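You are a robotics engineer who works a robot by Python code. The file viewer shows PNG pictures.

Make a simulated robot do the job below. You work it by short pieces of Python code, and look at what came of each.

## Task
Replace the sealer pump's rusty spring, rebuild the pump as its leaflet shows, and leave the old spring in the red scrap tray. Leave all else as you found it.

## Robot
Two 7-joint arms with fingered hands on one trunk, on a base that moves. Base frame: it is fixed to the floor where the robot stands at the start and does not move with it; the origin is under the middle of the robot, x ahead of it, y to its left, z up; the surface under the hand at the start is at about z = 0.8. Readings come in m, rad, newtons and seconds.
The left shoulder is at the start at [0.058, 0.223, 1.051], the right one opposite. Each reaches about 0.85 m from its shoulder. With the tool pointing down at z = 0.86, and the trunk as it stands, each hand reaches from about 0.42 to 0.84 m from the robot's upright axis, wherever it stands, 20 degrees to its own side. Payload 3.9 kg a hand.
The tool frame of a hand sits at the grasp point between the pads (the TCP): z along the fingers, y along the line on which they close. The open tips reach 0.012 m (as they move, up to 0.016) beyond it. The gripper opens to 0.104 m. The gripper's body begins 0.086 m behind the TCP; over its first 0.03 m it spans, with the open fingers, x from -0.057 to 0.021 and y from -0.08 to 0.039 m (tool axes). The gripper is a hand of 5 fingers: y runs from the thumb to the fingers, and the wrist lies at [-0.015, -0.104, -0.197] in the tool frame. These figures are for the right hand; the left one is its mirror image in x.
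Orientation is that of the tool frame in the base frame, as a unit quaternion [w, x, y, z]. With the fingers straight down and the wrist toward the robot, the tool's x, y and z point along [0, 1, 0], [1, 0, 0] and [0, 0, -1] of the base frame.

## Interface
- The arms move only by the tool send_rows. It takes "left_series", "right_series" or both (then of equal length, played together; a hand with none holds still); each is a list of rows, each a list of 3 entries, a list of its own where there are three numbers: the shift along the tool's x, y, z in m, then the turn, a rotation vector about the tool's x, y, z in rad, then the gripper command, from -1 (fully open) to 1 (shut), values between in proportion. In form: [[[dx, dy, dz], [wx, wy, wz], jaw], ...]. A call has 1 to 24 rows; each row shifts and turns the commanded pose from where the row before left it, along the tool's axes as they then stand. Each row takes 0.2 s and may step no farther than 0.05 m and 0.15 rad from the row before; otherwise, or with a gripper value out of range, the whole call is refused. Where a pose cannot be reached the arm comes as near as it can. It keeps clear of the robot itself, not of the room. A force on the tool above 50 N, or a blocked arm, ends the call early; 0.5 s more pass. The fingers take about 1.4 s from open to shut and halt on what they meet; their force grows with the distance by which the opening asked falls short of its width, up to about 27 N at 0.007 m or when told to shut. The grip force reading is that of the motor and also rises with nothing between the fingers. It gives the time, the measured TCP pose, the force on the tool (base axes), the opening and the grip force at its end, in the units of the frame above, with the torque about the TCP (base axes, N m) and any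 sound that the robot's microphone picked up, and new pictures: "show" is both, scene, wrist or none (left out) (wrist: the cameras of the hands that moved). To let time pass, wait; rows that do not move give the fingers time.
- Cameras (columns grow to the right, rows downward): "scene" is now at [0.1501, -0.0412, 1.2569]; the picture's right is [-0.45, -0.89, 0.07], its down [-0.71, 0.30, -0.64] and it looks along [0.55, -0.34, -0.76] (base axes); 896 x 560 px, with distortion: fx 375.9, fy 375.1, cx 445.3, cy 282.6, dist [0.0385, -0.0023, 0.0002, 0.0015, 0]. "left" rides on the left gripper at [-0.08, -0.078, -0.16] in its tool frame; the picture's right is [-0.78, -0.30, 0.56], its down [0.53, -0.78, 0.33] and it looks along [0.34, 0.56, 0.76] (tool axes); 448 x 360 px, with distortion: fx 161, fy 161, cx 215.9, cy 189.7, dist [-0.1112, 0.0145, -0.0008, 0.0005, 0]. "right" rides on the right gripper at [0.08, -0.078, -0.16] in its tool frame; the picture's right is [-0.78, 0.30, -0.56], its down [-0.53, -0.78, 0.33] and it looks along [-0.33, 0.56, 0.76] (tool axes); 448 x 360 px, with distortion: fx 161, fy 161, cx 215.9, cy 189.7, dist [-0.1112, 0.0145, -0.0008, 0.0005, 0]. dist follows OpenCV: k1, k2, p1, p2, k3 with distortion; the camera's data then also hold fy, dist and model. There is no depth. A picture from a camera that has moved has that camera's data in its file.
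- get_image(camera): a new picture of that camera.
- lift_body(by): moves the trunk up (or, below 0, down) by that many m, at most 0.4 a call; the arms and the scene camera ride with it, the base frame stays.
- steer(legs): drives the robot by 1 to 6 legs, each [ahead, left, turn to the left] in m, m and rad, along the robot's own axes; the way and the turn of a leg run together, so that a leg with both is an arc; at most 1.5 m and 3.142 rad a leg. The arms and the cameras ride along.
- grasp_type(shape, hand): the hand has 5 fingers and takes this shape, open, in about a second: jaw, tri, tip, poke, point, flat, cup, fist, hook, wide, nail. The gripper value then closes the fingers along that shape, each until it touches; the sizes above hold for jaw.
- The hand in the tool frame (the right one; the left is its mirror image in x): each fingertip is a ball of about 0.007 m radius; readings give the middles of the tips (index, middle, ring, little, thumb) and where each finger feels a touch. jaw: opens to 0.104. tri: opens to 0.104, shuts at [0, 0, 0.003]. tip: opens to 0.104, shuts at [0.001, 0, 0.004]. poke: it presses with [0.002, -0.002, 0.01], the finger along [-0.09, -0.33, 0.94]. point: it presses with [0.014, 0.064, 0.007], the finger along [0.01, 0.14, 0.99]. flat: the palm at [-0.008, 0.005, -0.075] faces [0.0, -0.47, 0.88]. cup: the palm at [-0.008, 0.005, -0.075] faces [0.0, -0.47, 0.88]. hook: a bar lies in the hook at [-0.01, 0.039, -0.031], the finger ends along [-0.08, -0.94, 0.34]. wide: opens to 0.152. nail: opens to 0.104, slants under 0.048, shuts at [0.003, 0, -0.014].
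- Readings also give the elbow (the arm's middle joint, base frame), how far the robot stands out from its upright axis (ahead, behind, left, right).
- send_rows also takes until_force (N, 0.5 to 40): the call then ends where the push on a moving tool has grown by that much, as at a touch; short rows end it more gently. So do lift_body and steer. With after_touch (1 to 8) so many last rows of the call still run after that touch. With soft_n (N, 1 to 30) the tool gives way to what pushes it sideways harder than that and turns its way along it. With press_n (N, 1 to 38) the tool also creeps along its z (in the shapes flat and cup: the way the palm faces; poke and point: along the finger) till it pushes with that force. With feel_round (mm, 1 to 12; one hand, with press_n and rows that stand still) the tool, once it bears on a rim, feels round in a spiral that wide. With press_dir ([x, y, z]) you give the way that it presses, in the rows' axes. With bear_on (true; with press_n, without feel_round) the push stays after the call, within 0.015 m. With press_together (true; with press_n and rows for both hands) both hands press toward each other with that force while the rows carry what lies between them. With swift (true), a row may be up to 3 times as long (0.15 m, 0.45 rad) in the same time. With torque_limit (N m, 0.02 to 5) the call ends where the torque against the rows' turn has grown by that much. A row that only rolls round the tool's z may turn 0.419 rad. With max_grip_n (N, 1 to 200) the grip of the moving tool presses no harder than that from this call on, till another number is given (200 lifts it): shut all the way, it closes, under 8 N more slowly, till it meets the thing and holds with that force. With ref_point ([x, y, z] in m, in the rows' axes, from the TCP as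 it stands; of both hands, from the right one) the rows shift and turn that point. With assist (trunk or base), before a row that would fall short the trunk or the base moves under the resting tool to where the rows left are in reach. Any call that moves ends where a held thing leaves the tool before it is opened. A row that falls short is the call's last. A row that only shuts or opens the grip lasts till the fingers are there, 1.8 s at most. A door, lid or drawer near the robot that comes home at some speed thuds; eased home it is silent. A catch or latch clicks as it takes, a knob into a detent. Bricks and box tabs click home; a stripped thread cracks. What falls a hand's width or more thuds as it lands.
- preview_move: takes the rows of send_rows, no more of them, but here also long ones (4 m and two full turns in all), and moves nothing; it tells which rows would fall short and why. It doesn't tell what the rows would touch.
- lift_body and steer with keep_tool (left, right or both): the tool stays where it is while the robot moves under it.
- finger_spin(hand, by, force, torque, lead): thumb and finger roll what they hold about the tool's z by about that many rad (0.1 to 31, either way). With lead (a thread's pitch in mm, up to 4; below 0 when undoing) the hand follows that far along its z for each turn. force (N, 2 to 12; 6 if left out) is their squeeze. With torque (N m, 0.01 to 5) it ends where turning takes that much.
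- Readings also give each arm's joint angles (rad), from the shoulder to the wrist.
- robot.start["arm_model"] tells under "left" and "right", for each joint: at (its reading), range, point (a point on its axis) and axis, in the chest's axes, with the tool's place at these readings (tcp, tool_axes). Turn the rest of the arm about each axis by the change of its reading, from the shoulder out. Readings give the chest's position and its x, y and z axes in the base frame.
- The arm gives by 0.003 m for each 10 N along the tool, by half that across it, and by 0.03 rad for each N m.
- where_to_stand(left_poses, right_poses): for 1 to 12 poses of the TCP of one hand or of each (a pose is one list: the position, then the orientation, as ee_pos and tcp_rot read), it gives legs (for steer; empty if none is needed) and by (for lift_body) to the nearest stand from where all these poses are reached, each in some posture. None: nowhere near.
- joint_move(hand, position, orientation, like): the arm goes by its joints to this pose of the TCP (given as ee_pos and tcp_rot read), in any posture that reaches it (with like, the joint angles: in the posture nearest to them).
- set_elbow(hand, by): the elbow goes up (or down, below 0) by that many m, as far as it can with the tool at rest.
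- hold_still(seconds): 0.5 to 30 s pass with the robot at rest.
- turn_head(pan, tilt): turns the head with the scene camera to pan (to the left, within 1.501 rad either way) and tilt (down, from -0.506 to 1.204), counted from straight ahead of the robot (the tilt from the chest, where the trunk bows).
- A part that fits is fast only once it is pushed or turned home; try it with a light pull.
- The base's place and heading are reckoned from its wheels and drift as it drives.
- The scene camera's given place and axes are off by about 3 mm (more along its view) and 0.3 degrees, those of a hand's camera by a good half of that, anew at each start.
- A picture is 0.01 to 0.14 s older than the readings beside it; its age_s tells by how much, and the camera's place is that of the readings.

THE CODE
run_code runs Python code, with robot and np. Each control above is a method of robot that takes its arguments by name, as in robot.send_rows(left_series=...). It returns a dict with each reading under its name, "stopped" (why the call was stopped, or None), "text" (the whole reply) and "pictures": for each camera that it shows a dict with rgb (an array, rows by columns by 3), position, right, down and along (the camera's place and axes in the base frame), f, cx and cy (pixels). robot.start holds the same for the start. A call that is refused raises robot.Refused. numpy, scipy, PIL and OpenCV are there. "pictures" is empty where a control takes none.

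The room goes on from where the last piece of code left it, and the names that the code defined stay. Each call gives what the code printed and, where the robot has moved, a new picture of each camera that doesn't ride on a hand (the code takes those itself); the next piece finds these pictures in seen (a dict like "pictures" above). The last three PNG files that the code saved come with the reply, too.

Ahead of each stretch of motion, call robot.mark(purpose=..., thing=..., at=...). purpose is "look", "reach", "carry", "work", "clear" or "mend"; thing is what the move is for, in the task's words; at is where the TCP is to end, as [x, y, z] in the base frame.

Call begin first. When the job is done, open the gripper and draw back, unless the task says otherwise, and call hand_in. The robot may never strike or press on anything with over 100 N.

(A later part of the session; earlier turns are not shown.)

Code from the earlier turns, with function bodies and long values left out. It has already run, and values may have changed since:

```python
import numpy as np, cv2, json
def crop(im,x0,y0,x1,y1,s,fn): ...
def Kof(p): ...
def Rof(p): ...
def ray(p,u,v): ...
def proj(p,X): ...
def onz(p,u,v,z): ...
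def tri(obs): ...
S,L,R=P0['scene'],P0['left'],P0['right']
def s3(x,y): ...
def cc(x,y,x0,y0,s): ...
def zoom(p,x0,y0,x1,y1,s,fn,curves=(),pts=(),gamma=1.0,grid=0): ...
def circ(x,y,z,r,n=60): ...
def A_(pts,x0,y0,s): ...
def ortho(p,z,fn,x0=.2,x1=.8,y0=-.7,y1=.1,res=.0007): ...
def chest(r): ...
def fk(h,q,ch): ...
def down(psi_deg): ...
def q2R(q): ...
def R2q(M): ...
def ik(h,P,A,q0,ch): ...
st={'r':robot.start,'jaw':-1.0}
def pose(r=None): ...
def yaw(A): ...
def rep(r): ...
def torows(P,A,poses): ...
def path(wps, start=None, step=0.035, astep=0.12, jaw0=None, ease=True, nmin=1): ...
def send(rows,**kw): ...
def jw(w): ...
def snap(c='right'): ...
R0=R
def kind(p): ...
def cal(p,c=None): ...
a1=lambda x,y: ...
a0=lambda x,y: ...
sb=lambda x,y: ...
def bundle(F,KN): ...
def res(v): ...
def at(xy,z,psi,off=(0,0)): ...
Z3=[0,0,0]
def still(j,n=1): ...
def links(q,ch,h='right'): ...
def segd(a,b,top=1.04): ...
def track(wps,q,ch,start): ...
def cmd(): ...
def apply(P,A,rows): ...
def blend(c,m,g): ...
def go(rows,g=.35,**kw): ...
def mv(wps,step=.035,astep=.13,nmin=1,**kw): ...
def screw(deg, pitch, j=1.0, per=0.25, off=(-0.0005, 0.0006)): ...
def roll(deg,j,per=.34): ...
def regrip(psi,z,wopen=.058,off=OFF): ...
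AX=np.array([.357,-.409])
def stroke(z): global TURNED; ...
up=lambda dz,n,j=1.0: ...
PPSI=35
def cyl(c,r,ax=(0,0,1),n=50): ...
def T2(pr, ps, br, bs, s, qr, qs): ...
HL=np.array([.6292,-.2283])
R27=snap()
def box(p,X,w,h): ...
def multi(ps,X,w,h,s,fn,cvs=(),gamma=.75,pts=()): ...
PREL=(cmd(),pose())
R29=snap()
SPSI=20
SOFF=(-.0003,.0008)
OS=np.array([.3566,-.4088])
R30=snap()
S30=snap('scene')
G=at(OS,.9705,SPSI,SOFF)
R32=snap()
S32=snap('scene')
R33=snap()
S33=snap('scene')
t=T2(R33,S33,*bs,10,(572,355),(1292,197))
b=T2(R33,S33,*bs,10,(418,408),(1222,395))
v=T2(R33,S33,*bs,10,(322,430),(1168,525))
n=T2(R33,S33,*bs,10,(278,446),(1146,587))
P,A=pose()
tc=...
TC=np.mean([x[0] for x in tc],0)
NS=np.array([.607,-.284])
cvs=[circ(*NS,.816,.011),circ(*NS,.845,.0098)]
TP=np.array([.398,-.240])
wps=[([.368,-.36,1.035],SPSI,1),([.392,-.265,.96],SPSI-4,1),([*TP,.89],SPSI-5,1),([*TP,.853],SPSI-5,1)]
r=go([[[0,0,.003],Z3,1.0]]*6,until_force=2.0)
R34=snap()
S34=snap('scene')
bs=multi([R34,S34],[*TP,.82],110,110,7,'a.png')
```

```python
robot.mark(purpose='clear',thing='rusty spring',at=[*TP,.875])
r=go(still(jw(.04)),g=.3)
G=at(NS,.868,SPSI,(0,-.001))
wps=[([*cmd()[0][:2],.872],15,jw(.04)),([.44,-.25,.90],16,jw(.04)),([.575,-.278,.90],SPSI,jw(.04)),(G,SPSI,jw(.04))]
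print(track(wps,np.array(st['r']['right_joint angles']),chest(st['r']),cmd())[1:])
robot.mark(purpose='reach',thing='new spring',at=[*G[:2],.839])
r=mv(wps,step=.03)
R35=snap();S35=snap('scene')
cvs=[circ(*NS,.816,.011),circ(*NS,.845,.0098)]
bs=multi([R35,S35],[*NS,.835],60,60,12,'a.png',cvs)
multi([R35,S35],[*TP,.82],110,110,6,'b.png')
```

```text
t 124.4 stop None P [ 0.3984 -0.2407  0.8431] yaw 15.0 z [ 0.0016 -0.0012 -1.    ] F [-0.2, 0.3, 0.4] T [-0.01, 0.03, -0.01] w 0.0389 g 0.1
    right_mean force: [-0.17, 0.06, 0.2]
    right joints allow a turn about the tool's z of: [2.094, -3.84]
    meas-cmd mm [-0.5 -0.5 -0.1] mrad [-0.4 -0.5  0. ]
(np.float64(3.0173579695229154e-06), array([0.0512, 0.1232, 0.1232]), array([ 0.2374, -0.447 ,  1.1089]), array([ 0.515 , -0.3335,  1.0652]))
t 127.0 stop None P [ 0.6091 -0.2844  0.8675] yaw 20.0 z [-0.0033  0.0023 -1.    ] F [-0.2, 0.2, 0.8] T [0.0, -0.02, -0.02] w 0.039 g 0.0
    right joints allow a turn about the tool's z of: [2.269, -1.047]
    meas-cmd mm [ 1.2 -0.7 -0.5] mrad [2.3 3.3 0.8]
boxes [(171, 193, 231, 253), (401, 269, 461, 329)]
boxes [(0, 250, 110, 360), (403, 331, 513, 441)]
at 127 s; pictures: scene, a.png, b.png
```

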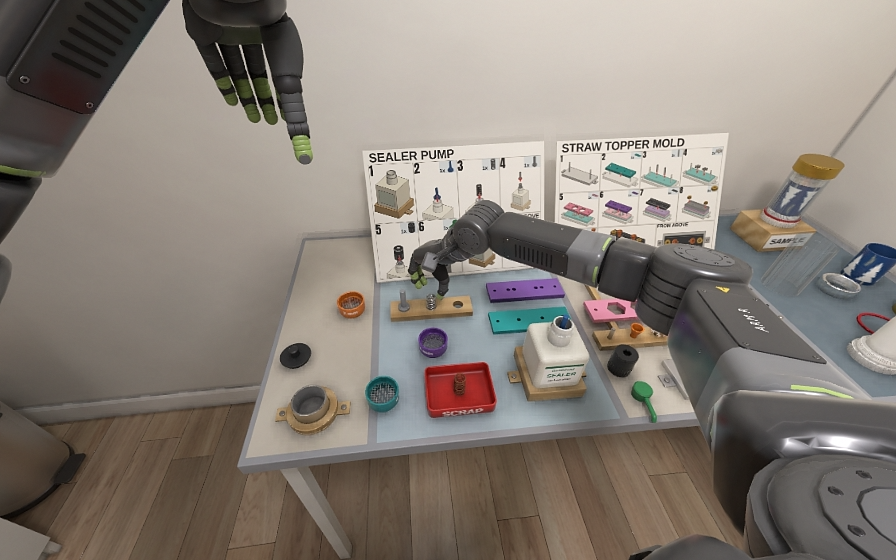

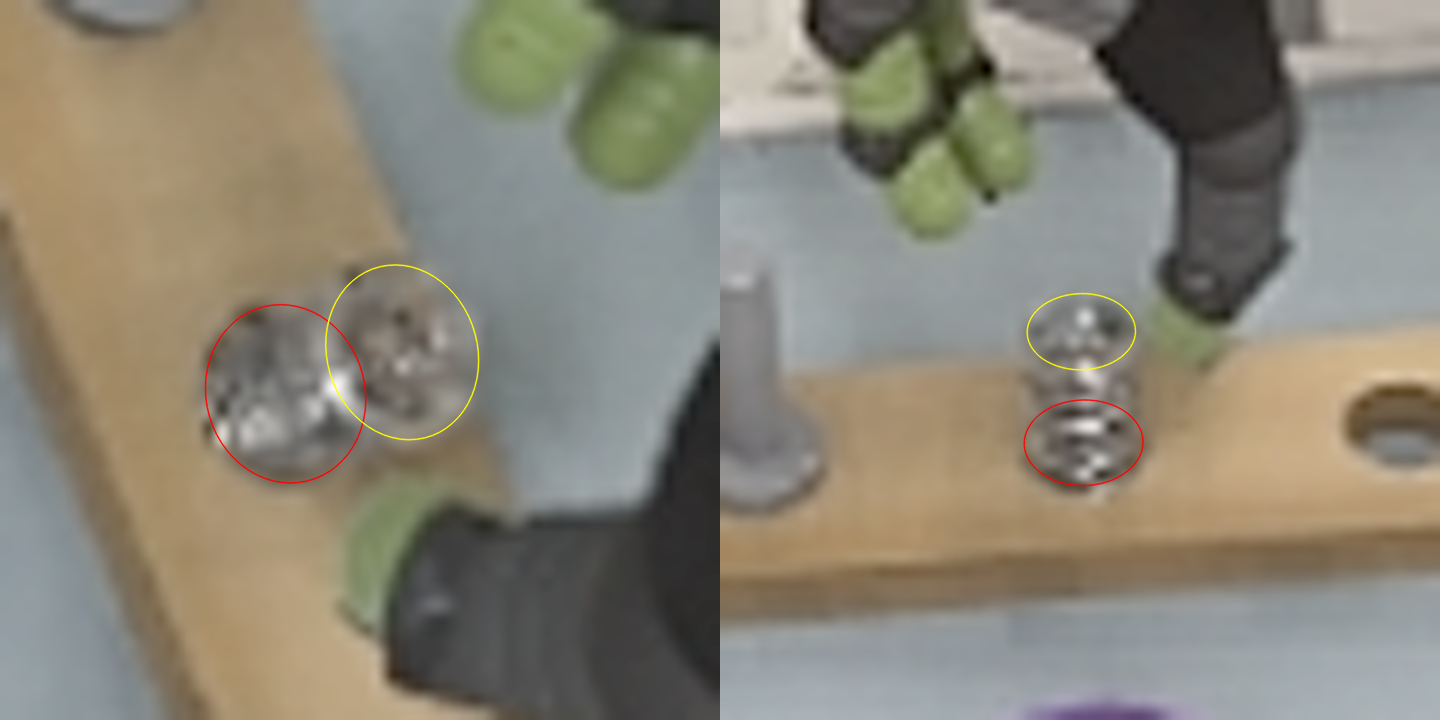

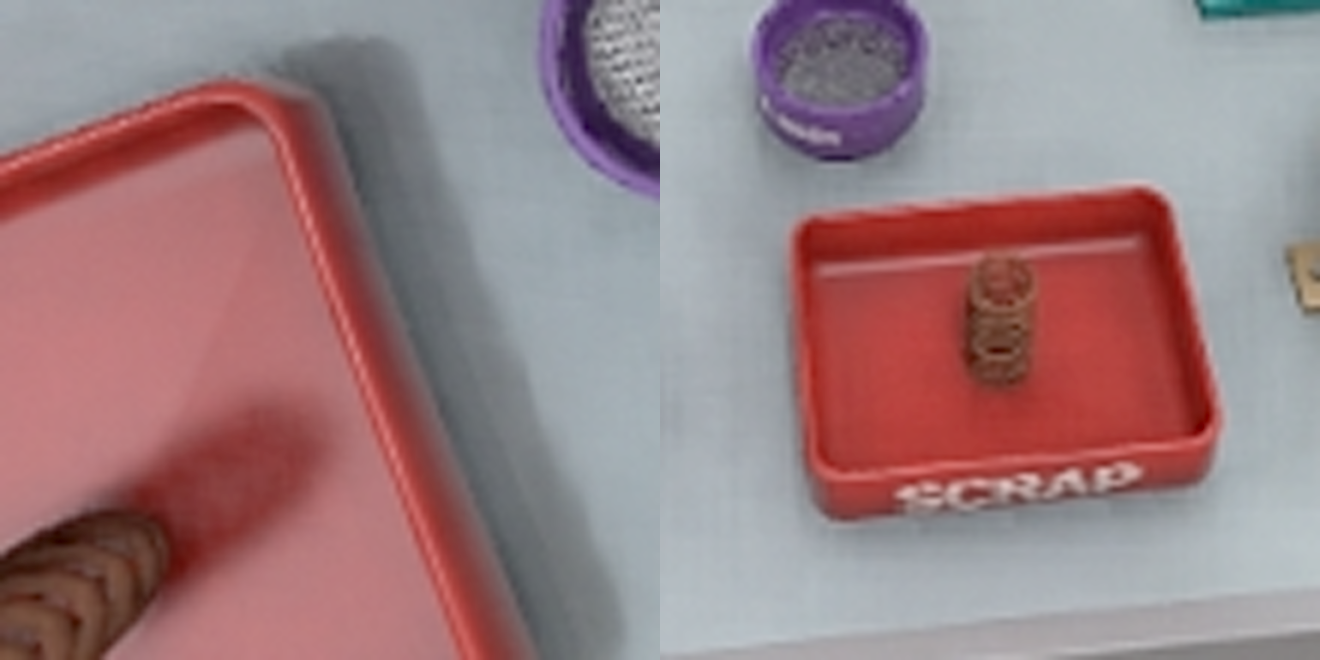

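```python
G=at(NS+[0,.0002],.8395,SPSI,(-.0004,-.001))
r=mv([(G,SPSI,jw(.034))],step=.012)
r=go(still(1.0)+still(1.0,2),g=.2,max_grip_n=8); print(r['right_fingertips'])
R36=snap();S36=snap('scene')
robot.mark(purpose='carry',thing='new spring',at=[*AX,.971])
r=go(up(.024,4),g=.2,until_force=3.5)
R37=snap();S37=snap('scene')
bs=multi([R37,S37],[*NS,.845],60,60,12,'a.png',cvs[:1])
```

```text
t 128.0 stop None P [ 0.6065 -0.2827  0.8391] yaw 20.0 z [-0.0005  0.0028 -1.    ] F [0.4, -0.2, 1.0] T [0.01, 0.0, 0.0] w 0.0353 g 0.0
    right joints allow a turn about the tool's z of: [2.269, -1.047]
    meas-cmd mm [-1.3  0.4 -0.4] mrad [2.8 0.5 0.8]
t 129.8 stop None P [ 0.6063 -0.2831  0.8392] yaw 20.0 z [-0.0028 -0.0005 -1.    ] F [0.3, 0.1, 0.0] T [-0.01, 0.02, -0.02] w 0.0148 g 6.3
    right_mean force: [0.01, 0.15, -0.16]
    right_touch: [[0.0057, 0.0062, 0.0045], [-0.0068, 0.0087, 0.004], -, -, [-0.0021, -0.0111, 0.0034]]
    right joints allow a turn about the tool's z of: [2.269, -1.047]
    meas-cmd mm [-1.  -0.2 -0.2] mrad [-1.5  2.6 -1.1]
[[0.0081, 0.0109, 0.0042], [-0.0092, 0.0155, 0.004], [-0.0252, -0.007, -0.0579], [-0.0361, -0.0081, -0.0651], [-0.0004, -0.0175, 0.0028]]
t 131.2 stop None P [ 0.609  -0.2833  0.8632] yaw 20.0 z [-0.0016  0.0011 -1.    ] F [0.1, -0.4, 0.0] T [-0.02, -0.04, 0.02] w 0.0134 g 8.7
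    right_touch: [[0.0053, 0.0059, 0.0041], [-0.0068, 0.0091, 0.0041], -, -, [-0.0013, -0.0113, 0.0031]]
    right joints allow a turn about the tool's z of: [2.269, -1.047]
    meas-cmd mm [ 1.9 -0.3 -0.1] mrad [ 0.5  0.9 -0.9]
boxes [(176, 192, 236, 252), (401, 263, 461, 323)]
at 131 s; pictures: scene, a.png
```

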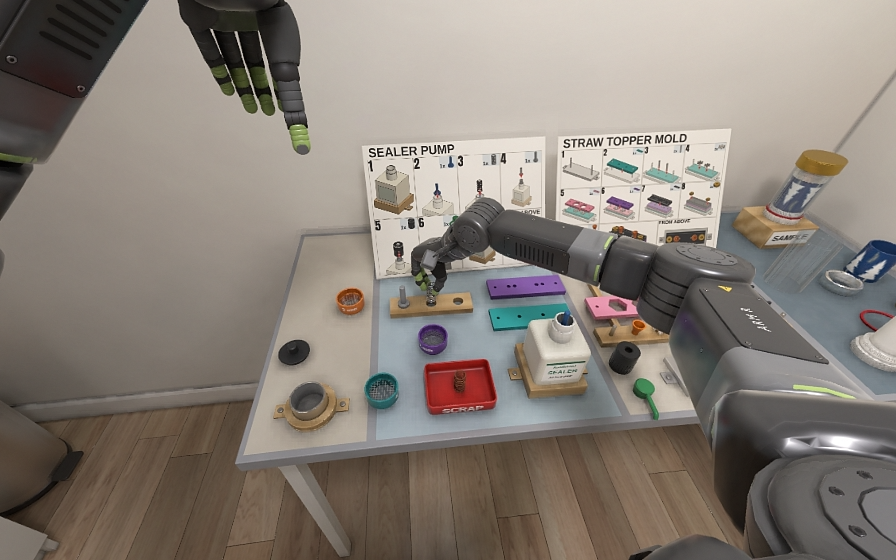

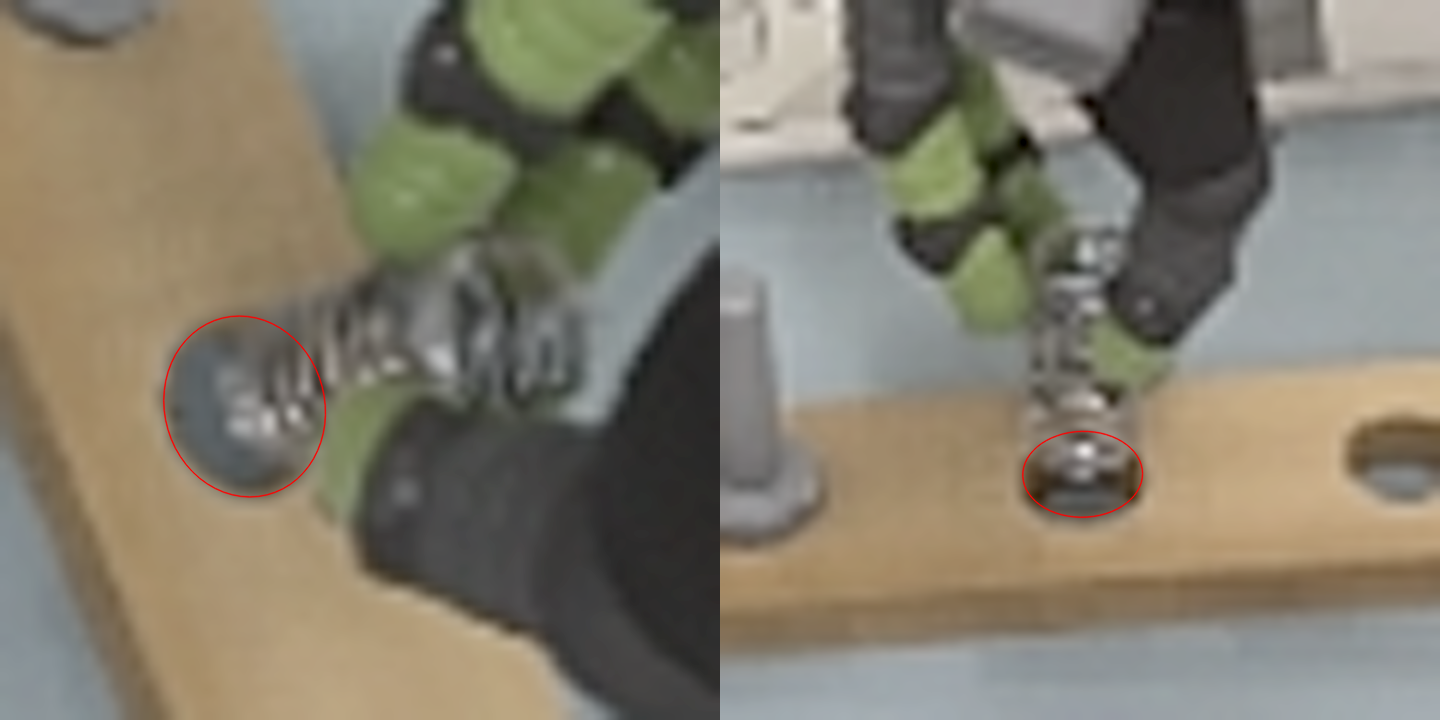

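```python
NK=np.array([.3564,-.4086])
G=at(NK,1.018,SPSI,(-.0015,-.001))
wps=[([.60,-.288,.91],SPSI,1),([.50,-.338,1.01],SPSI,1),([.385,-.394,1.04],SPSI,1),(G,SPSI,1)]
r=mv(wps,step=.03)
R38=snap();S38=snap('scene')
P,A=pose()
cvs=[circ(*NK,.953,.012),cyl(P+A@[-.0015,-.001,.039],.0095),cyl(P+A@[-.0015,-.001,-.0055],.0095)]
bs=multi([R38,S38],[*NK,.99],70,70,11,'a.png',cvs)
multi([R38,S38],[*NK,.99],70,70,11,'b.png',gamma=1)
```

```text
t 135.0 stop None P [ 0.3559 -0.4065  1.0177] yaw 20.0 z [ 0.0023  0.0033 -1.    ] F [-0.4, 0.0, 0.1] T [-0.02, 0.02, -0.04] w 0.0135 g 8.2
    right_touch: [[0.0053, 0.0057, 0.0038], [-0.0066, 0.0101, 0.0037], -, -, [-0.002, -0.0114, 0.0031]]
    right joints allow a turn about the tool's z of: [1.571, -3.142]
    meas-cmd mm [-0.9  0.3 -0.3] mrad [ 3.3 -2.3 -0.9]
boxes [(169, 188, 239, 258), (534, 267, 604, 337)]
boxes [(169, 188, 239, 258), (534, 267, 604, 337)]
at 135 s; pictures: scene, a.png, b.png
```

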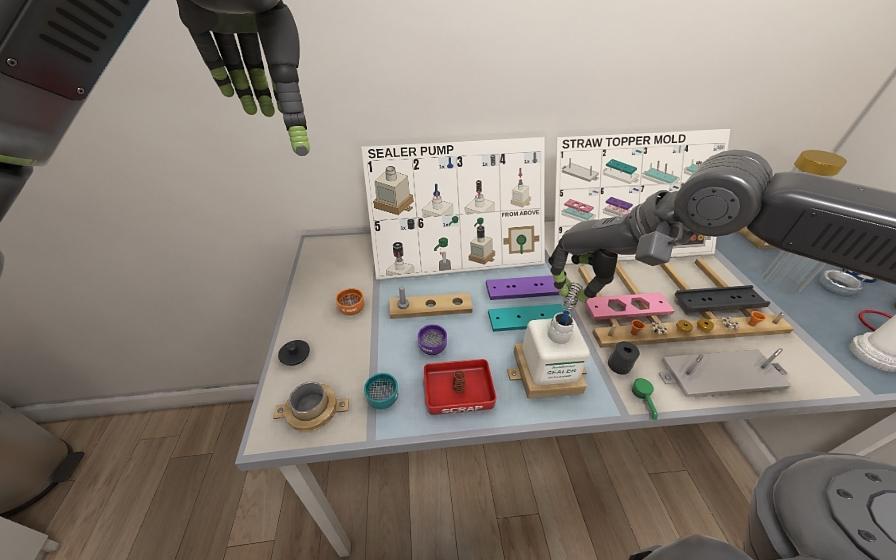

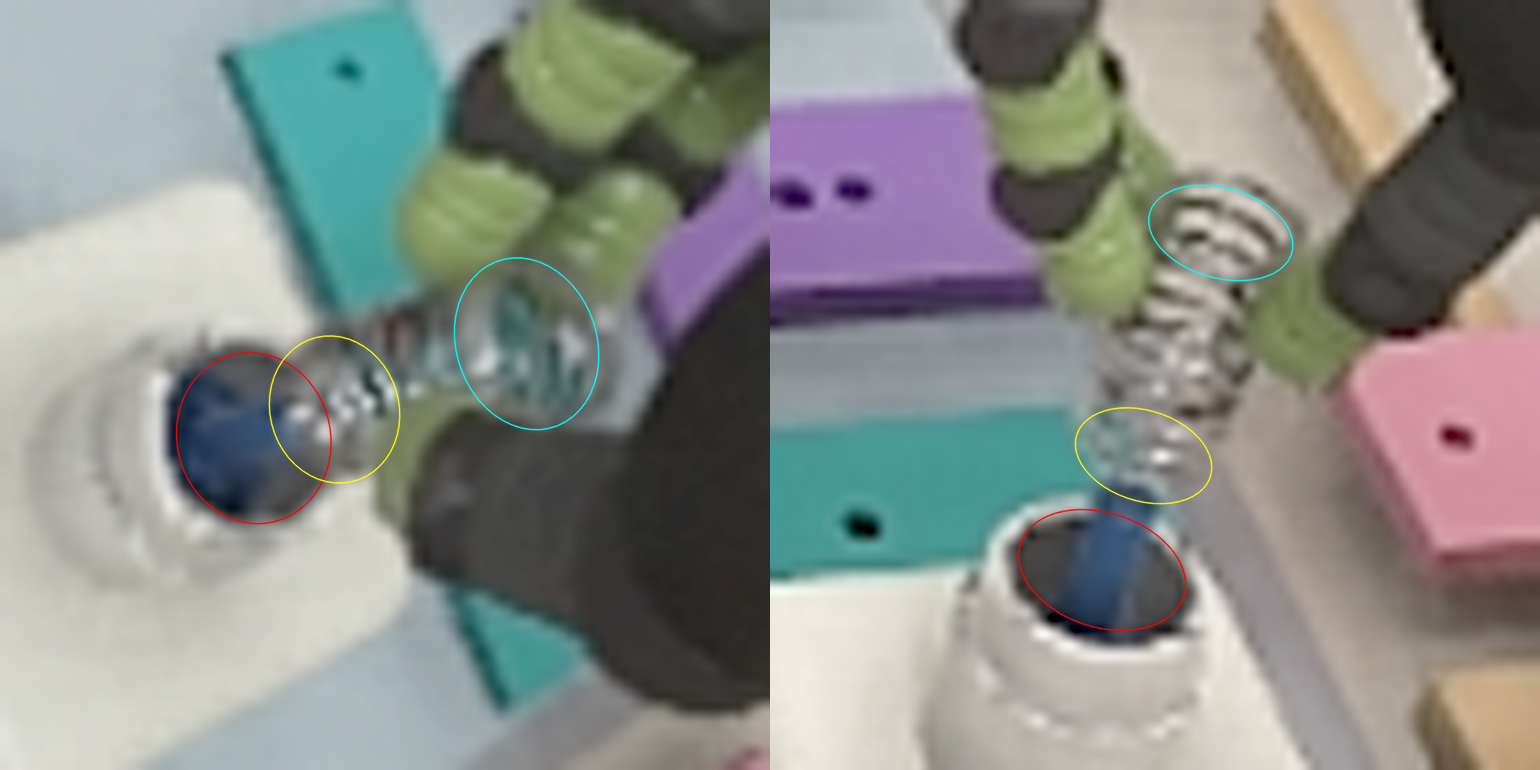

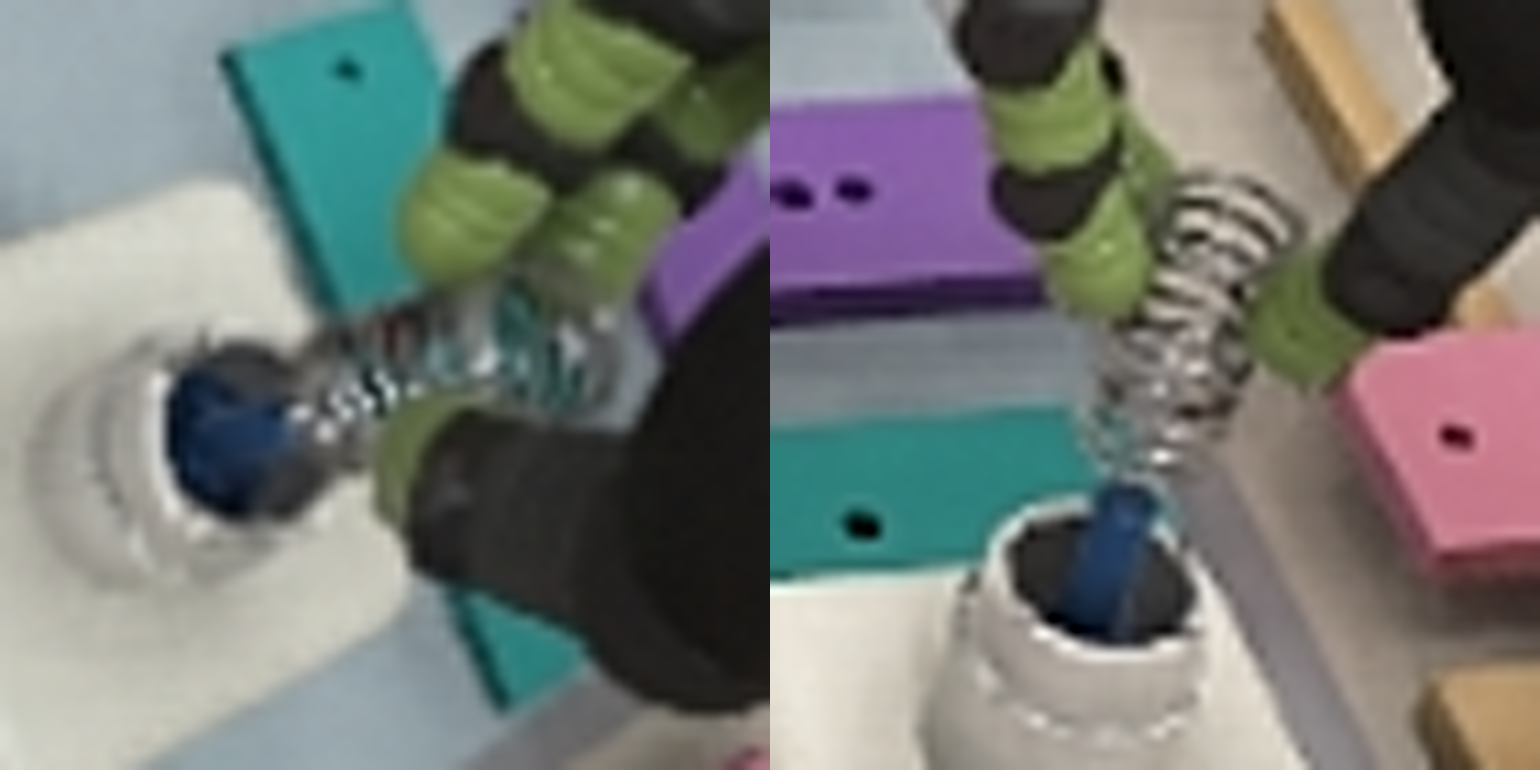

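```python
t=T2(R38,S38,*bs,11,(545,340),(1237,220)); b=T2(R38,S38,*bs,11,(340,402),(1146,447)); v=T2(R38,S38,*bs,11,(290,420),(1128,500)); n=T2(R38,S38,*bs,11,(246,431),(1101,580))
P,A=pose(); print('top',t,A.T@(t[0]-P)); print('bot',b,A.T@(b[0]-P)); print('valve',v); print('neck',n)
```

```text
top (array([ 0.3539, -0.4082,  1.0274]), [array([-0.3,  0.3]), array([-0.2, -0.3])]) [-0.0009 -0.0024 -0.0098]
bot (array([ 0.3551, -0.4074,  0.9813]), [array([-0.1,  0.1]), array([-0.1, -0.1])]) [-0.0007 -0.0012  0.0364]
valve (array([ 0.3538, -0.4064,  0.9711]), [array([ 0.2, -0.2]), array([0.2, 0.2])])
neck (array([ 0.3554, -0.4072,  0.9529]), [array([-0.2,  0.3]), array([-0.2, -0.3])])
at 135 s; pictures: none, as the robot has not moved
```

```python
P,A=cmd()
ps=[(P+np.array([.0007,.0005,0])*min(1,(i+1)/8)+[0,0,-dz],A,1.0) for i,dz in enumerate(list(np.arange(.005,.0401,.005))+list(np.arange(.0425,.0571,.0025)))]
r=go(torows(P,A,ps),until_force=2.0)
R39=snap();S39=snap('scene')
bs=multi([R39,S39],[*NK,.965],60,60,12,'a.png',[circ(*NK,.953,.0125),circ(*NK,.976,.0097)])
```

```text
t 138.1 stop stopped in row 13 (right hand): the force on the tool changed by as much as was asked; the commanded pose now lies on the row's line, as far along as the tool got P [ 0.3577 -0.4064  0.971 ] yaw 20.0 z [ 0.0023  0.0033 -1.    ] F [-0.6, 0.1, 0.6] T [0.01, 0.02, 0.0] w 0.0134 g 8.1
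    right_touch: [[0.005, 0.0054, 0.003], [-0.0079, 0.01, 0.0024], -, -, [-0.0024, -0.012, 0.0028]]
    right joints allow a turn about the tool's z of: [2.443, -3.142]
    stopped in row 13 (right hand): the force on the tool changed by as much as was asked; the commanded pose now lies on the row's line, as far along as the tool got
boxes [(181, 190, 241, 250), (535, 283, 595, 343)]
at 138 s; pictures: scene, a.png
```

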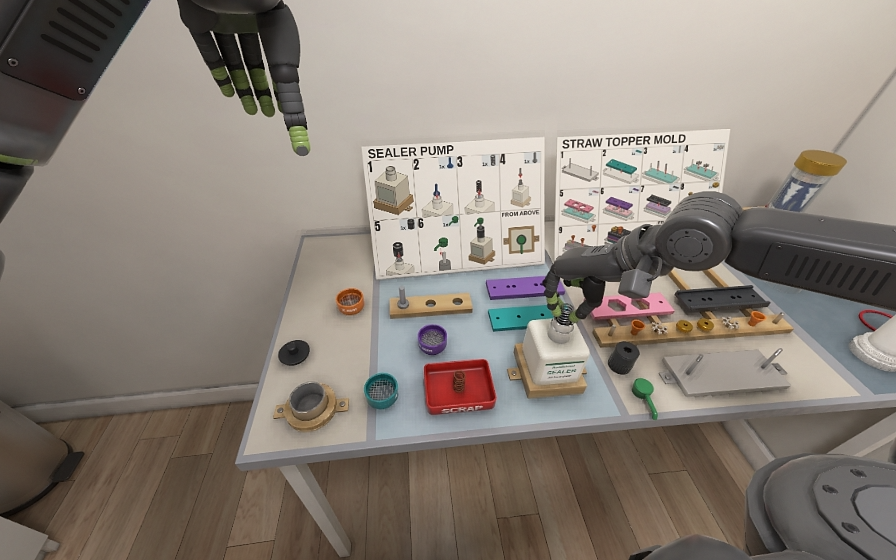

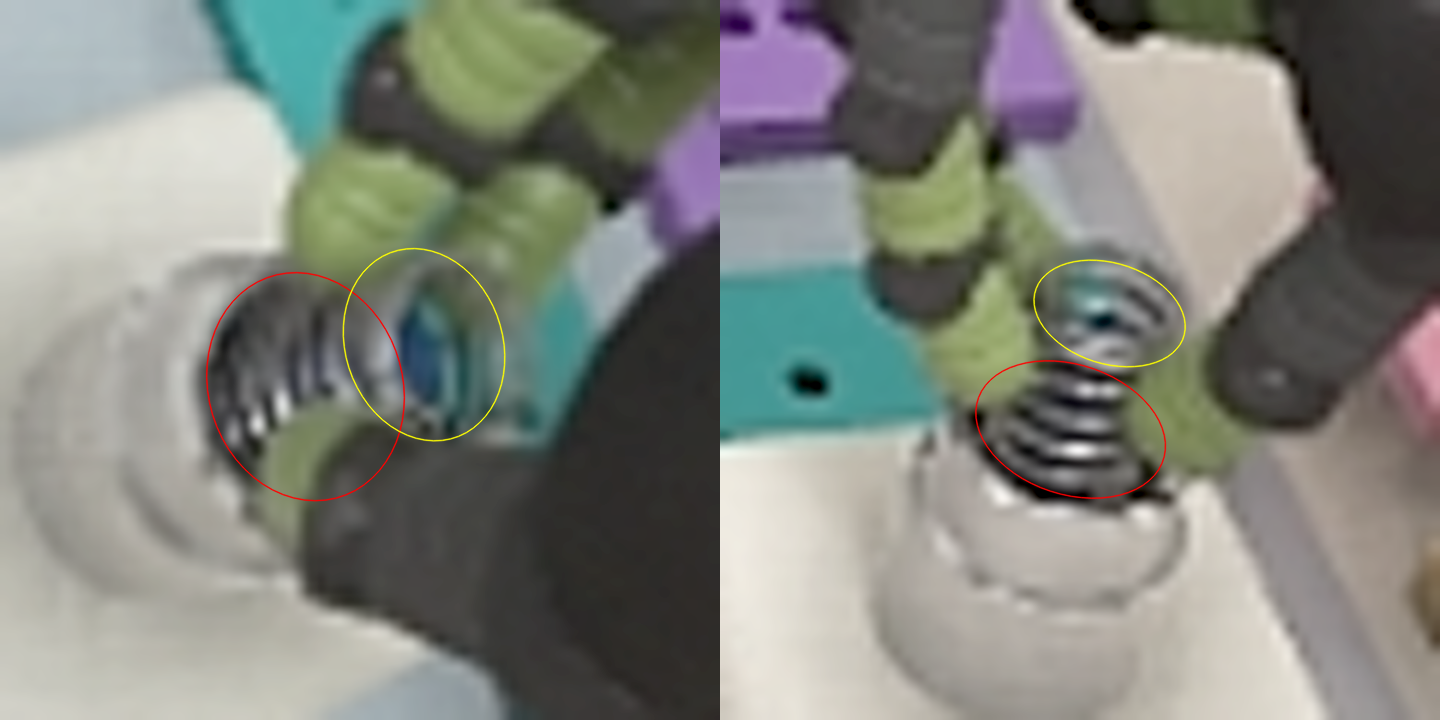

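```python
robot.mark(purpose='clear',thing='new spring',at=[*NK,1.0])
r=go([[[0,0,.0012],Z3,1.0]]+still(jw(.038)),g=.3)
r=mv([([*cmd()[0][:2],1.0],SPSI,jw(.04))],step=.015)
R40=snap();S40=snap('scene')
cvs=[circ(*NK,.953,.0125),circ(*NK,.976,.0097)]
bs=multi([R40,S40],[*NK,.97],60,60,12,'a.png',cvs,gamma=.9)
multi([R30,S30],[*NK,.97],60,60,12,'b.png',cvs,gamma=.9)
```

```text
t 139.8 stop None P [ 0.3572 -0.4071  0.9689] yaw 20.0 z [ 0.0023  0.0033 -1.    ] F [-0.6, -0.2, -0.1] T [0.0, 0.01, -0.02] w 0.0384 g 0.1
    right joints allow a turn about the tool's z of: [2.443, -3.142]
    meas-cmd mm [-0.3 -0.8 -0.9] mrad [ 1.1 -0.7 -0.3]
t 140.8 stop None P [ 0.3578 -0.406   1.0004] yaw 20.0 z [ 0.0039  0.0021 -1.    ] F [0.2, 0.3, -0.2] T [0.0, 0.01, 0.01] w 0.0397 g 0.0
    right joints allow a turn about the tool's z of: [1.571, -3.142]
    meas-cmd mm [0.4 0.5 0.4] mrad [ 2.1 -3.9 -0.9]
boxes [(172, 194, 232, 254), (536, 281, 596, 341)]
boxes [(173, 191, 233, 251), (535, 283, 595, 343)]
at 141 s; pictures: scene, a.png, b.png
```

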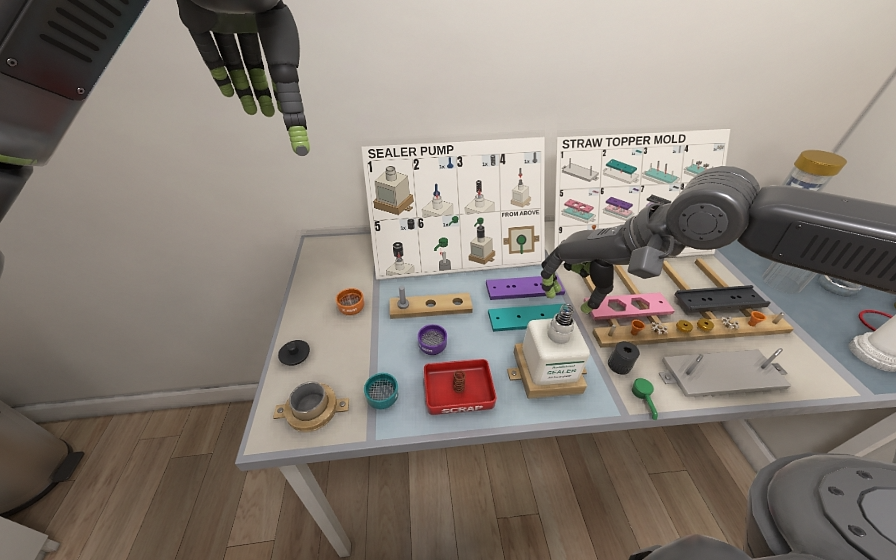

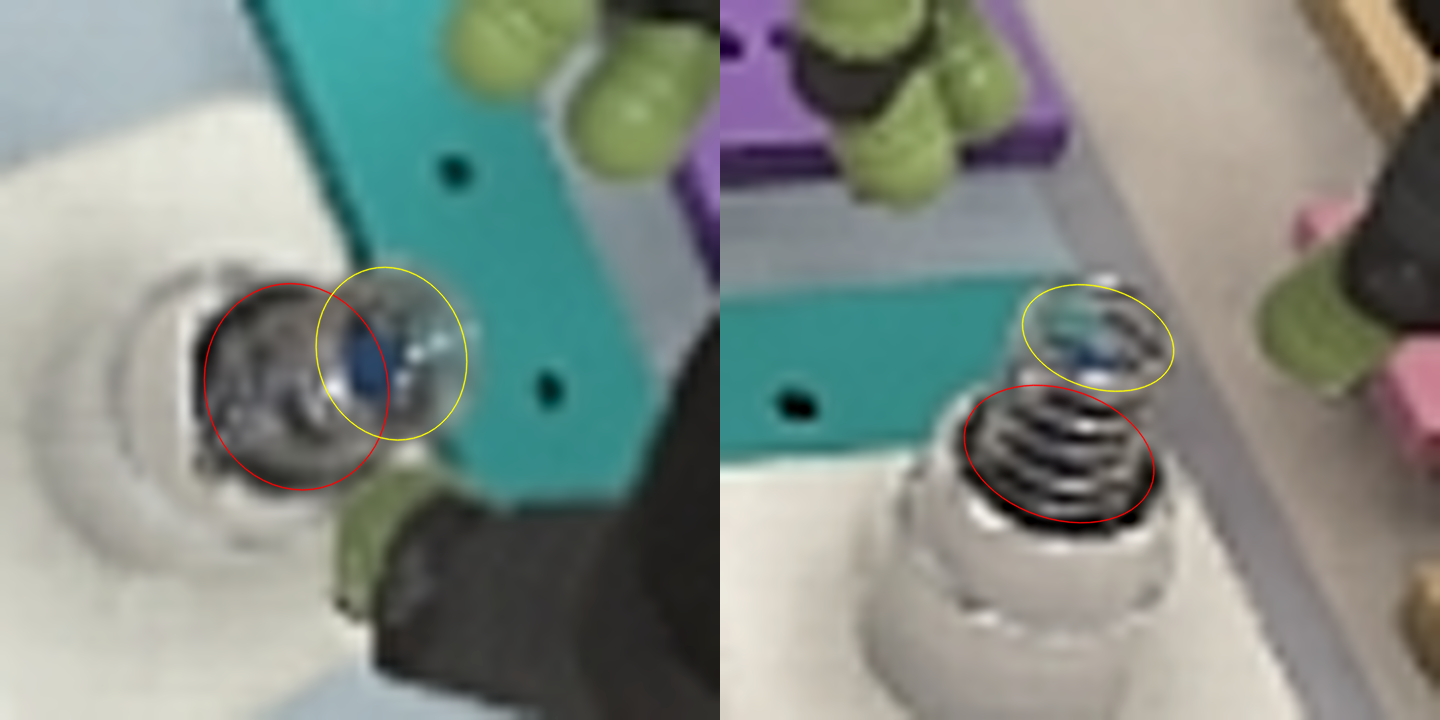

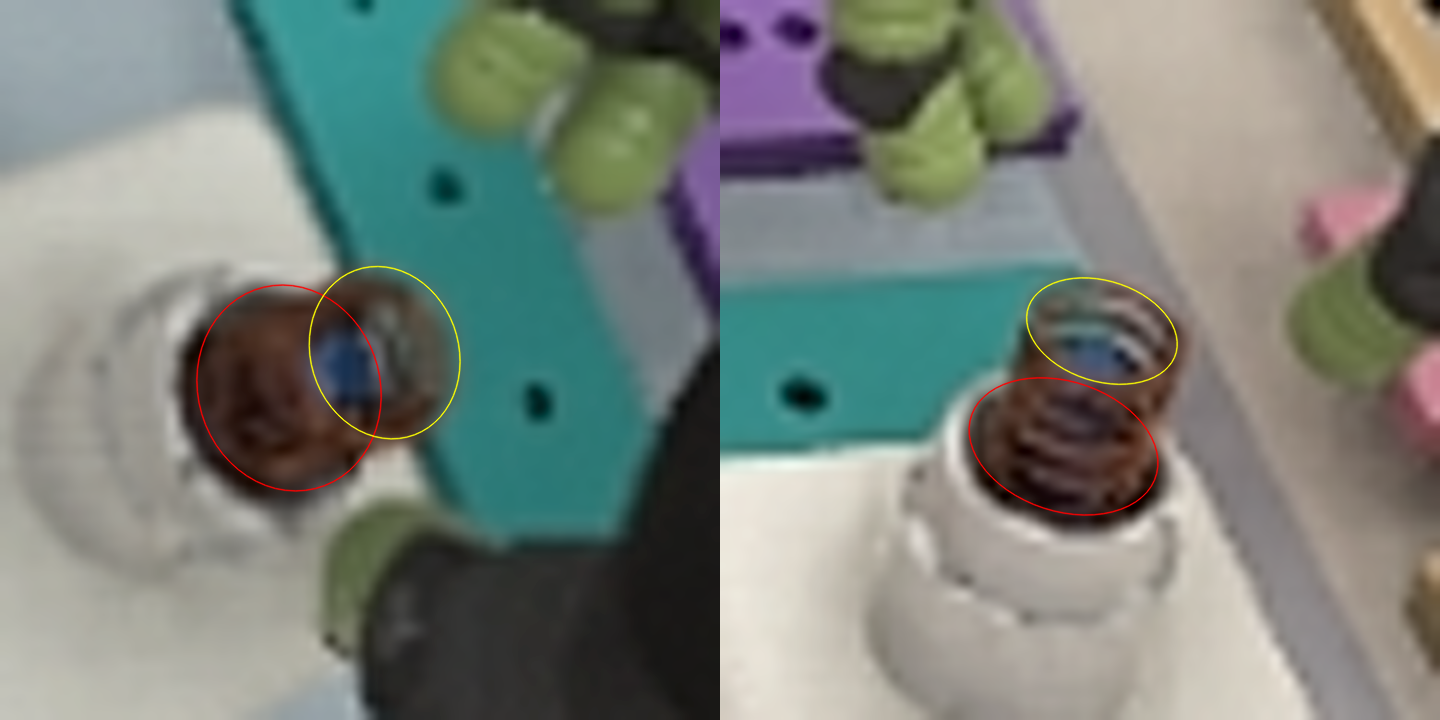

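```python
print(PREL[0][0],PREL[1][0])
PL=np.array([.6293,-.2281]); PB=(-.0006,.0005)
G=at(PL,.8525,PPSI,PB)
robot.mark(purpose='reach',thing='pump plunger',at=G.tolist())
wps=[([.385,-.39,1.015],22,jw(.038)),([.53,-.295,.975],30,jw(.034)),([.618,-.236,.91],PPSI,jw(.032)),([*G[:2],.885],PPSI,jw(.032))]
r=mv(wps,step=.035)
R41=snap();S41=snap('scene')
bs=multi([R41,S41],[*HL,.85],60,60,12,'a.png',[circ(*PL,.8215,.0125),circ(*PL,.8685,.0055)])
```

```text
[ 0.6295 -0.228   0.8523] [ 0.6296 -0.2275  0.8515]
t 143.7 stop None P [ 0.6276 -0.2266  0.8844] yaw 35.1 z [ 0.0009 -0.0027 -1.    ] F [0.7, 0.9, -0.2] T [-0.02, 0.01, -0.01] w 0.0323 g 0.0
    right joints allow a turn about the tool's z of: [2.269, -0.698]
    meas-cmd mm [-0.9  1.3 -0.6] mrad [-2.7 -0.9  2.2]
boxes [(171, 193, 231, 253), (373, 264, 433, 324)]
at 144 s; pictures: scene, a.png
```

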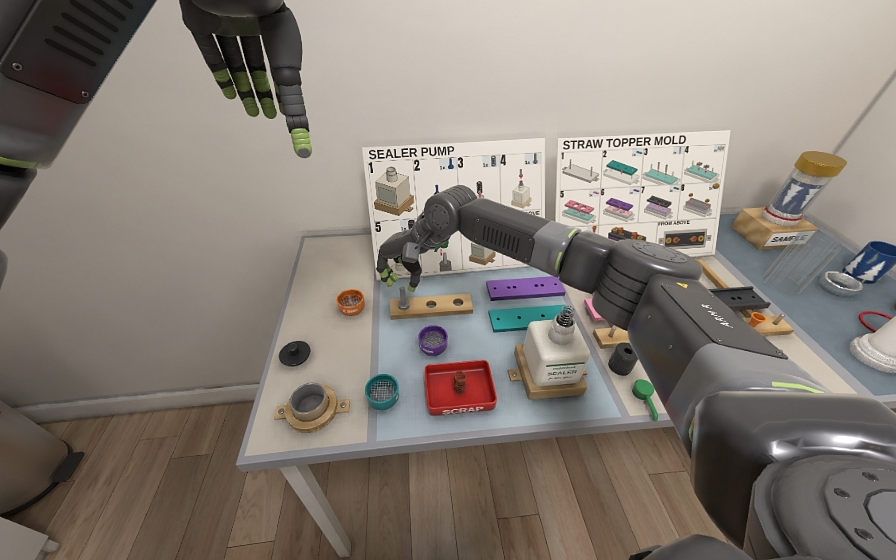

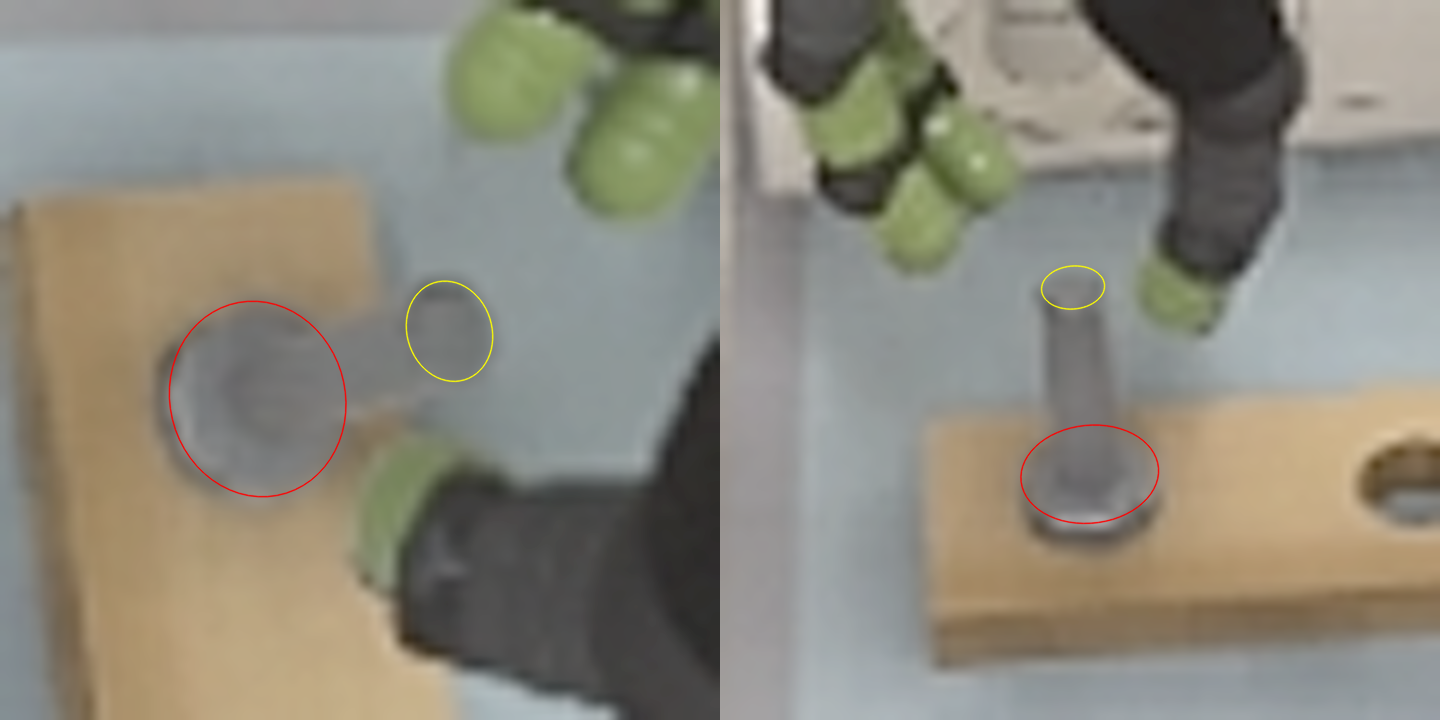

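```python
r=mv([(G,PPSI,jw(.028))],step=.012)
r=go(still(1.0)+still(1.0,2),g=.2,max_grip_n=10); print(r['right_fingertips'])
robot.mark(purpose='carry',thing='pump plunger',at=[*NK,1.014])
r=go(up(.018,3),g=.2,until_force=3.5)
if not r['stopped']:
    G=at(NK,1.032,PPSI,PB)
    r=mv([([.622,-.233,.915],PPSI,1),([.51,-.307,1.02],PPSI,1),([.385,-.39,1.052],PPSI,1),(G,PPSI,1)],step=.03)
R42=snap();S42=snap('scene')
P,A=pose()
cvs=[circ(*NK,.9765,.0097),cyl(P+A@[*PB,.0306],.0125),cyl(P+A@[*PB,-.016],.0055),circ(*NK,.953,.0125)]
bs=multi([R42,S42],[*NK,1.0],70,70,11,'a.png',cvs)
multi([R42,S42],[*NK,1.0],70,70,11,'b.png',gamma=1)
```

```text
t 145.4 stop None P [ 0.6284 -0.2283  0.8514] yaw 35.0 z [ 0.0008 -0.0027 -1.    ] F [0.2, -0.5, 0.4] T [0.01, 0.02, 0.01] w 0.0298 g 0.1
    right joints allow a turn about the tool's z of: [2.269, -0.698]
    meas-cmd mm [-0.1 -0.4 -1.1] mrad [-2.7 -0.9 -0.5]
t 147.7 stop None P [ 0.6285 -0.2283  0.8512] yaw 35.0 z [ 0.0008 -0.0027 -1.    ] F [0.1, 0.9, -0.5] T [0.01, -0.02, 0.0] w 0.0034 g 9.9
    right_mean force: [0.14, -0.08, -0.04]
    right_touch: [[0.0031, 0.0035, 0.0044], [-0.0052, 0.0047, 0.004], -, -, [0.0002, -0.0058, 0.0037]]
    right joints allow a turn about the tool's z of: [2.269, -0.698]
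    meas-cmd mm [ 0.  -0.3 -0.9] mrad [-1.8 -0.6 -0.3]
[[0.009, 0.0053, 0.0038], [-0.0086, 0.0079, 0.0043], [-0.025, -0.0069, -0.0637], [-0.0357, -0.0074, -0.0677], [0.0002, -0.0103, 0.0031]]
t 148.8 stop None P [ 0.6283 -0.2283  0.8696] yaw 35.0 z [ 0.0035 -0.0018 -1.    ] F [-0.3, 0.1, 0.4] T [0.01, 0.01, 0.0] w 0.0029 g 9.5
    right_touch: [[0.005, 0.0018, 0.004], [-0.004, 0.0049, 0.0043], -, -, [0.0003, -0.0051, 0.0024]]
    right joints allow a turn about the tool's z of: [2.269, -0.698]
    meas-cmd mm [-0.2 -0.2 -0.3] mrad [-0.6 -3.1 -0.2]
t 152.6 stop None P [ 0.3558 -0.4076  1.032 ] yaw 35.1 z [-0.0026  0.0036 -1.    ] F [-0.6, 0.3, -0.5] T [0.02, 0.01, 0.0] w 0.0029 g 10.1
    right_touch: [[0.0048, 0.0018, 0.0042], [-0.0053, 0.0054, 0.0043], -, -, [0.0, -0.0054, 0.0031]]
    right joints allow a turn about the tool's z of: [1.745, -2.967]
    meas-cmd mm [0.2 0.8 0. ] mrad [3.6 2.6 1.3]
boxes [(165, 187, 235, 257), (536, 263, 606, 333)]
boxes [(165, 187, 235, 257), (536, 263, 606, 333)]
at 153 s; pictures: scene, a.png, b.png
```

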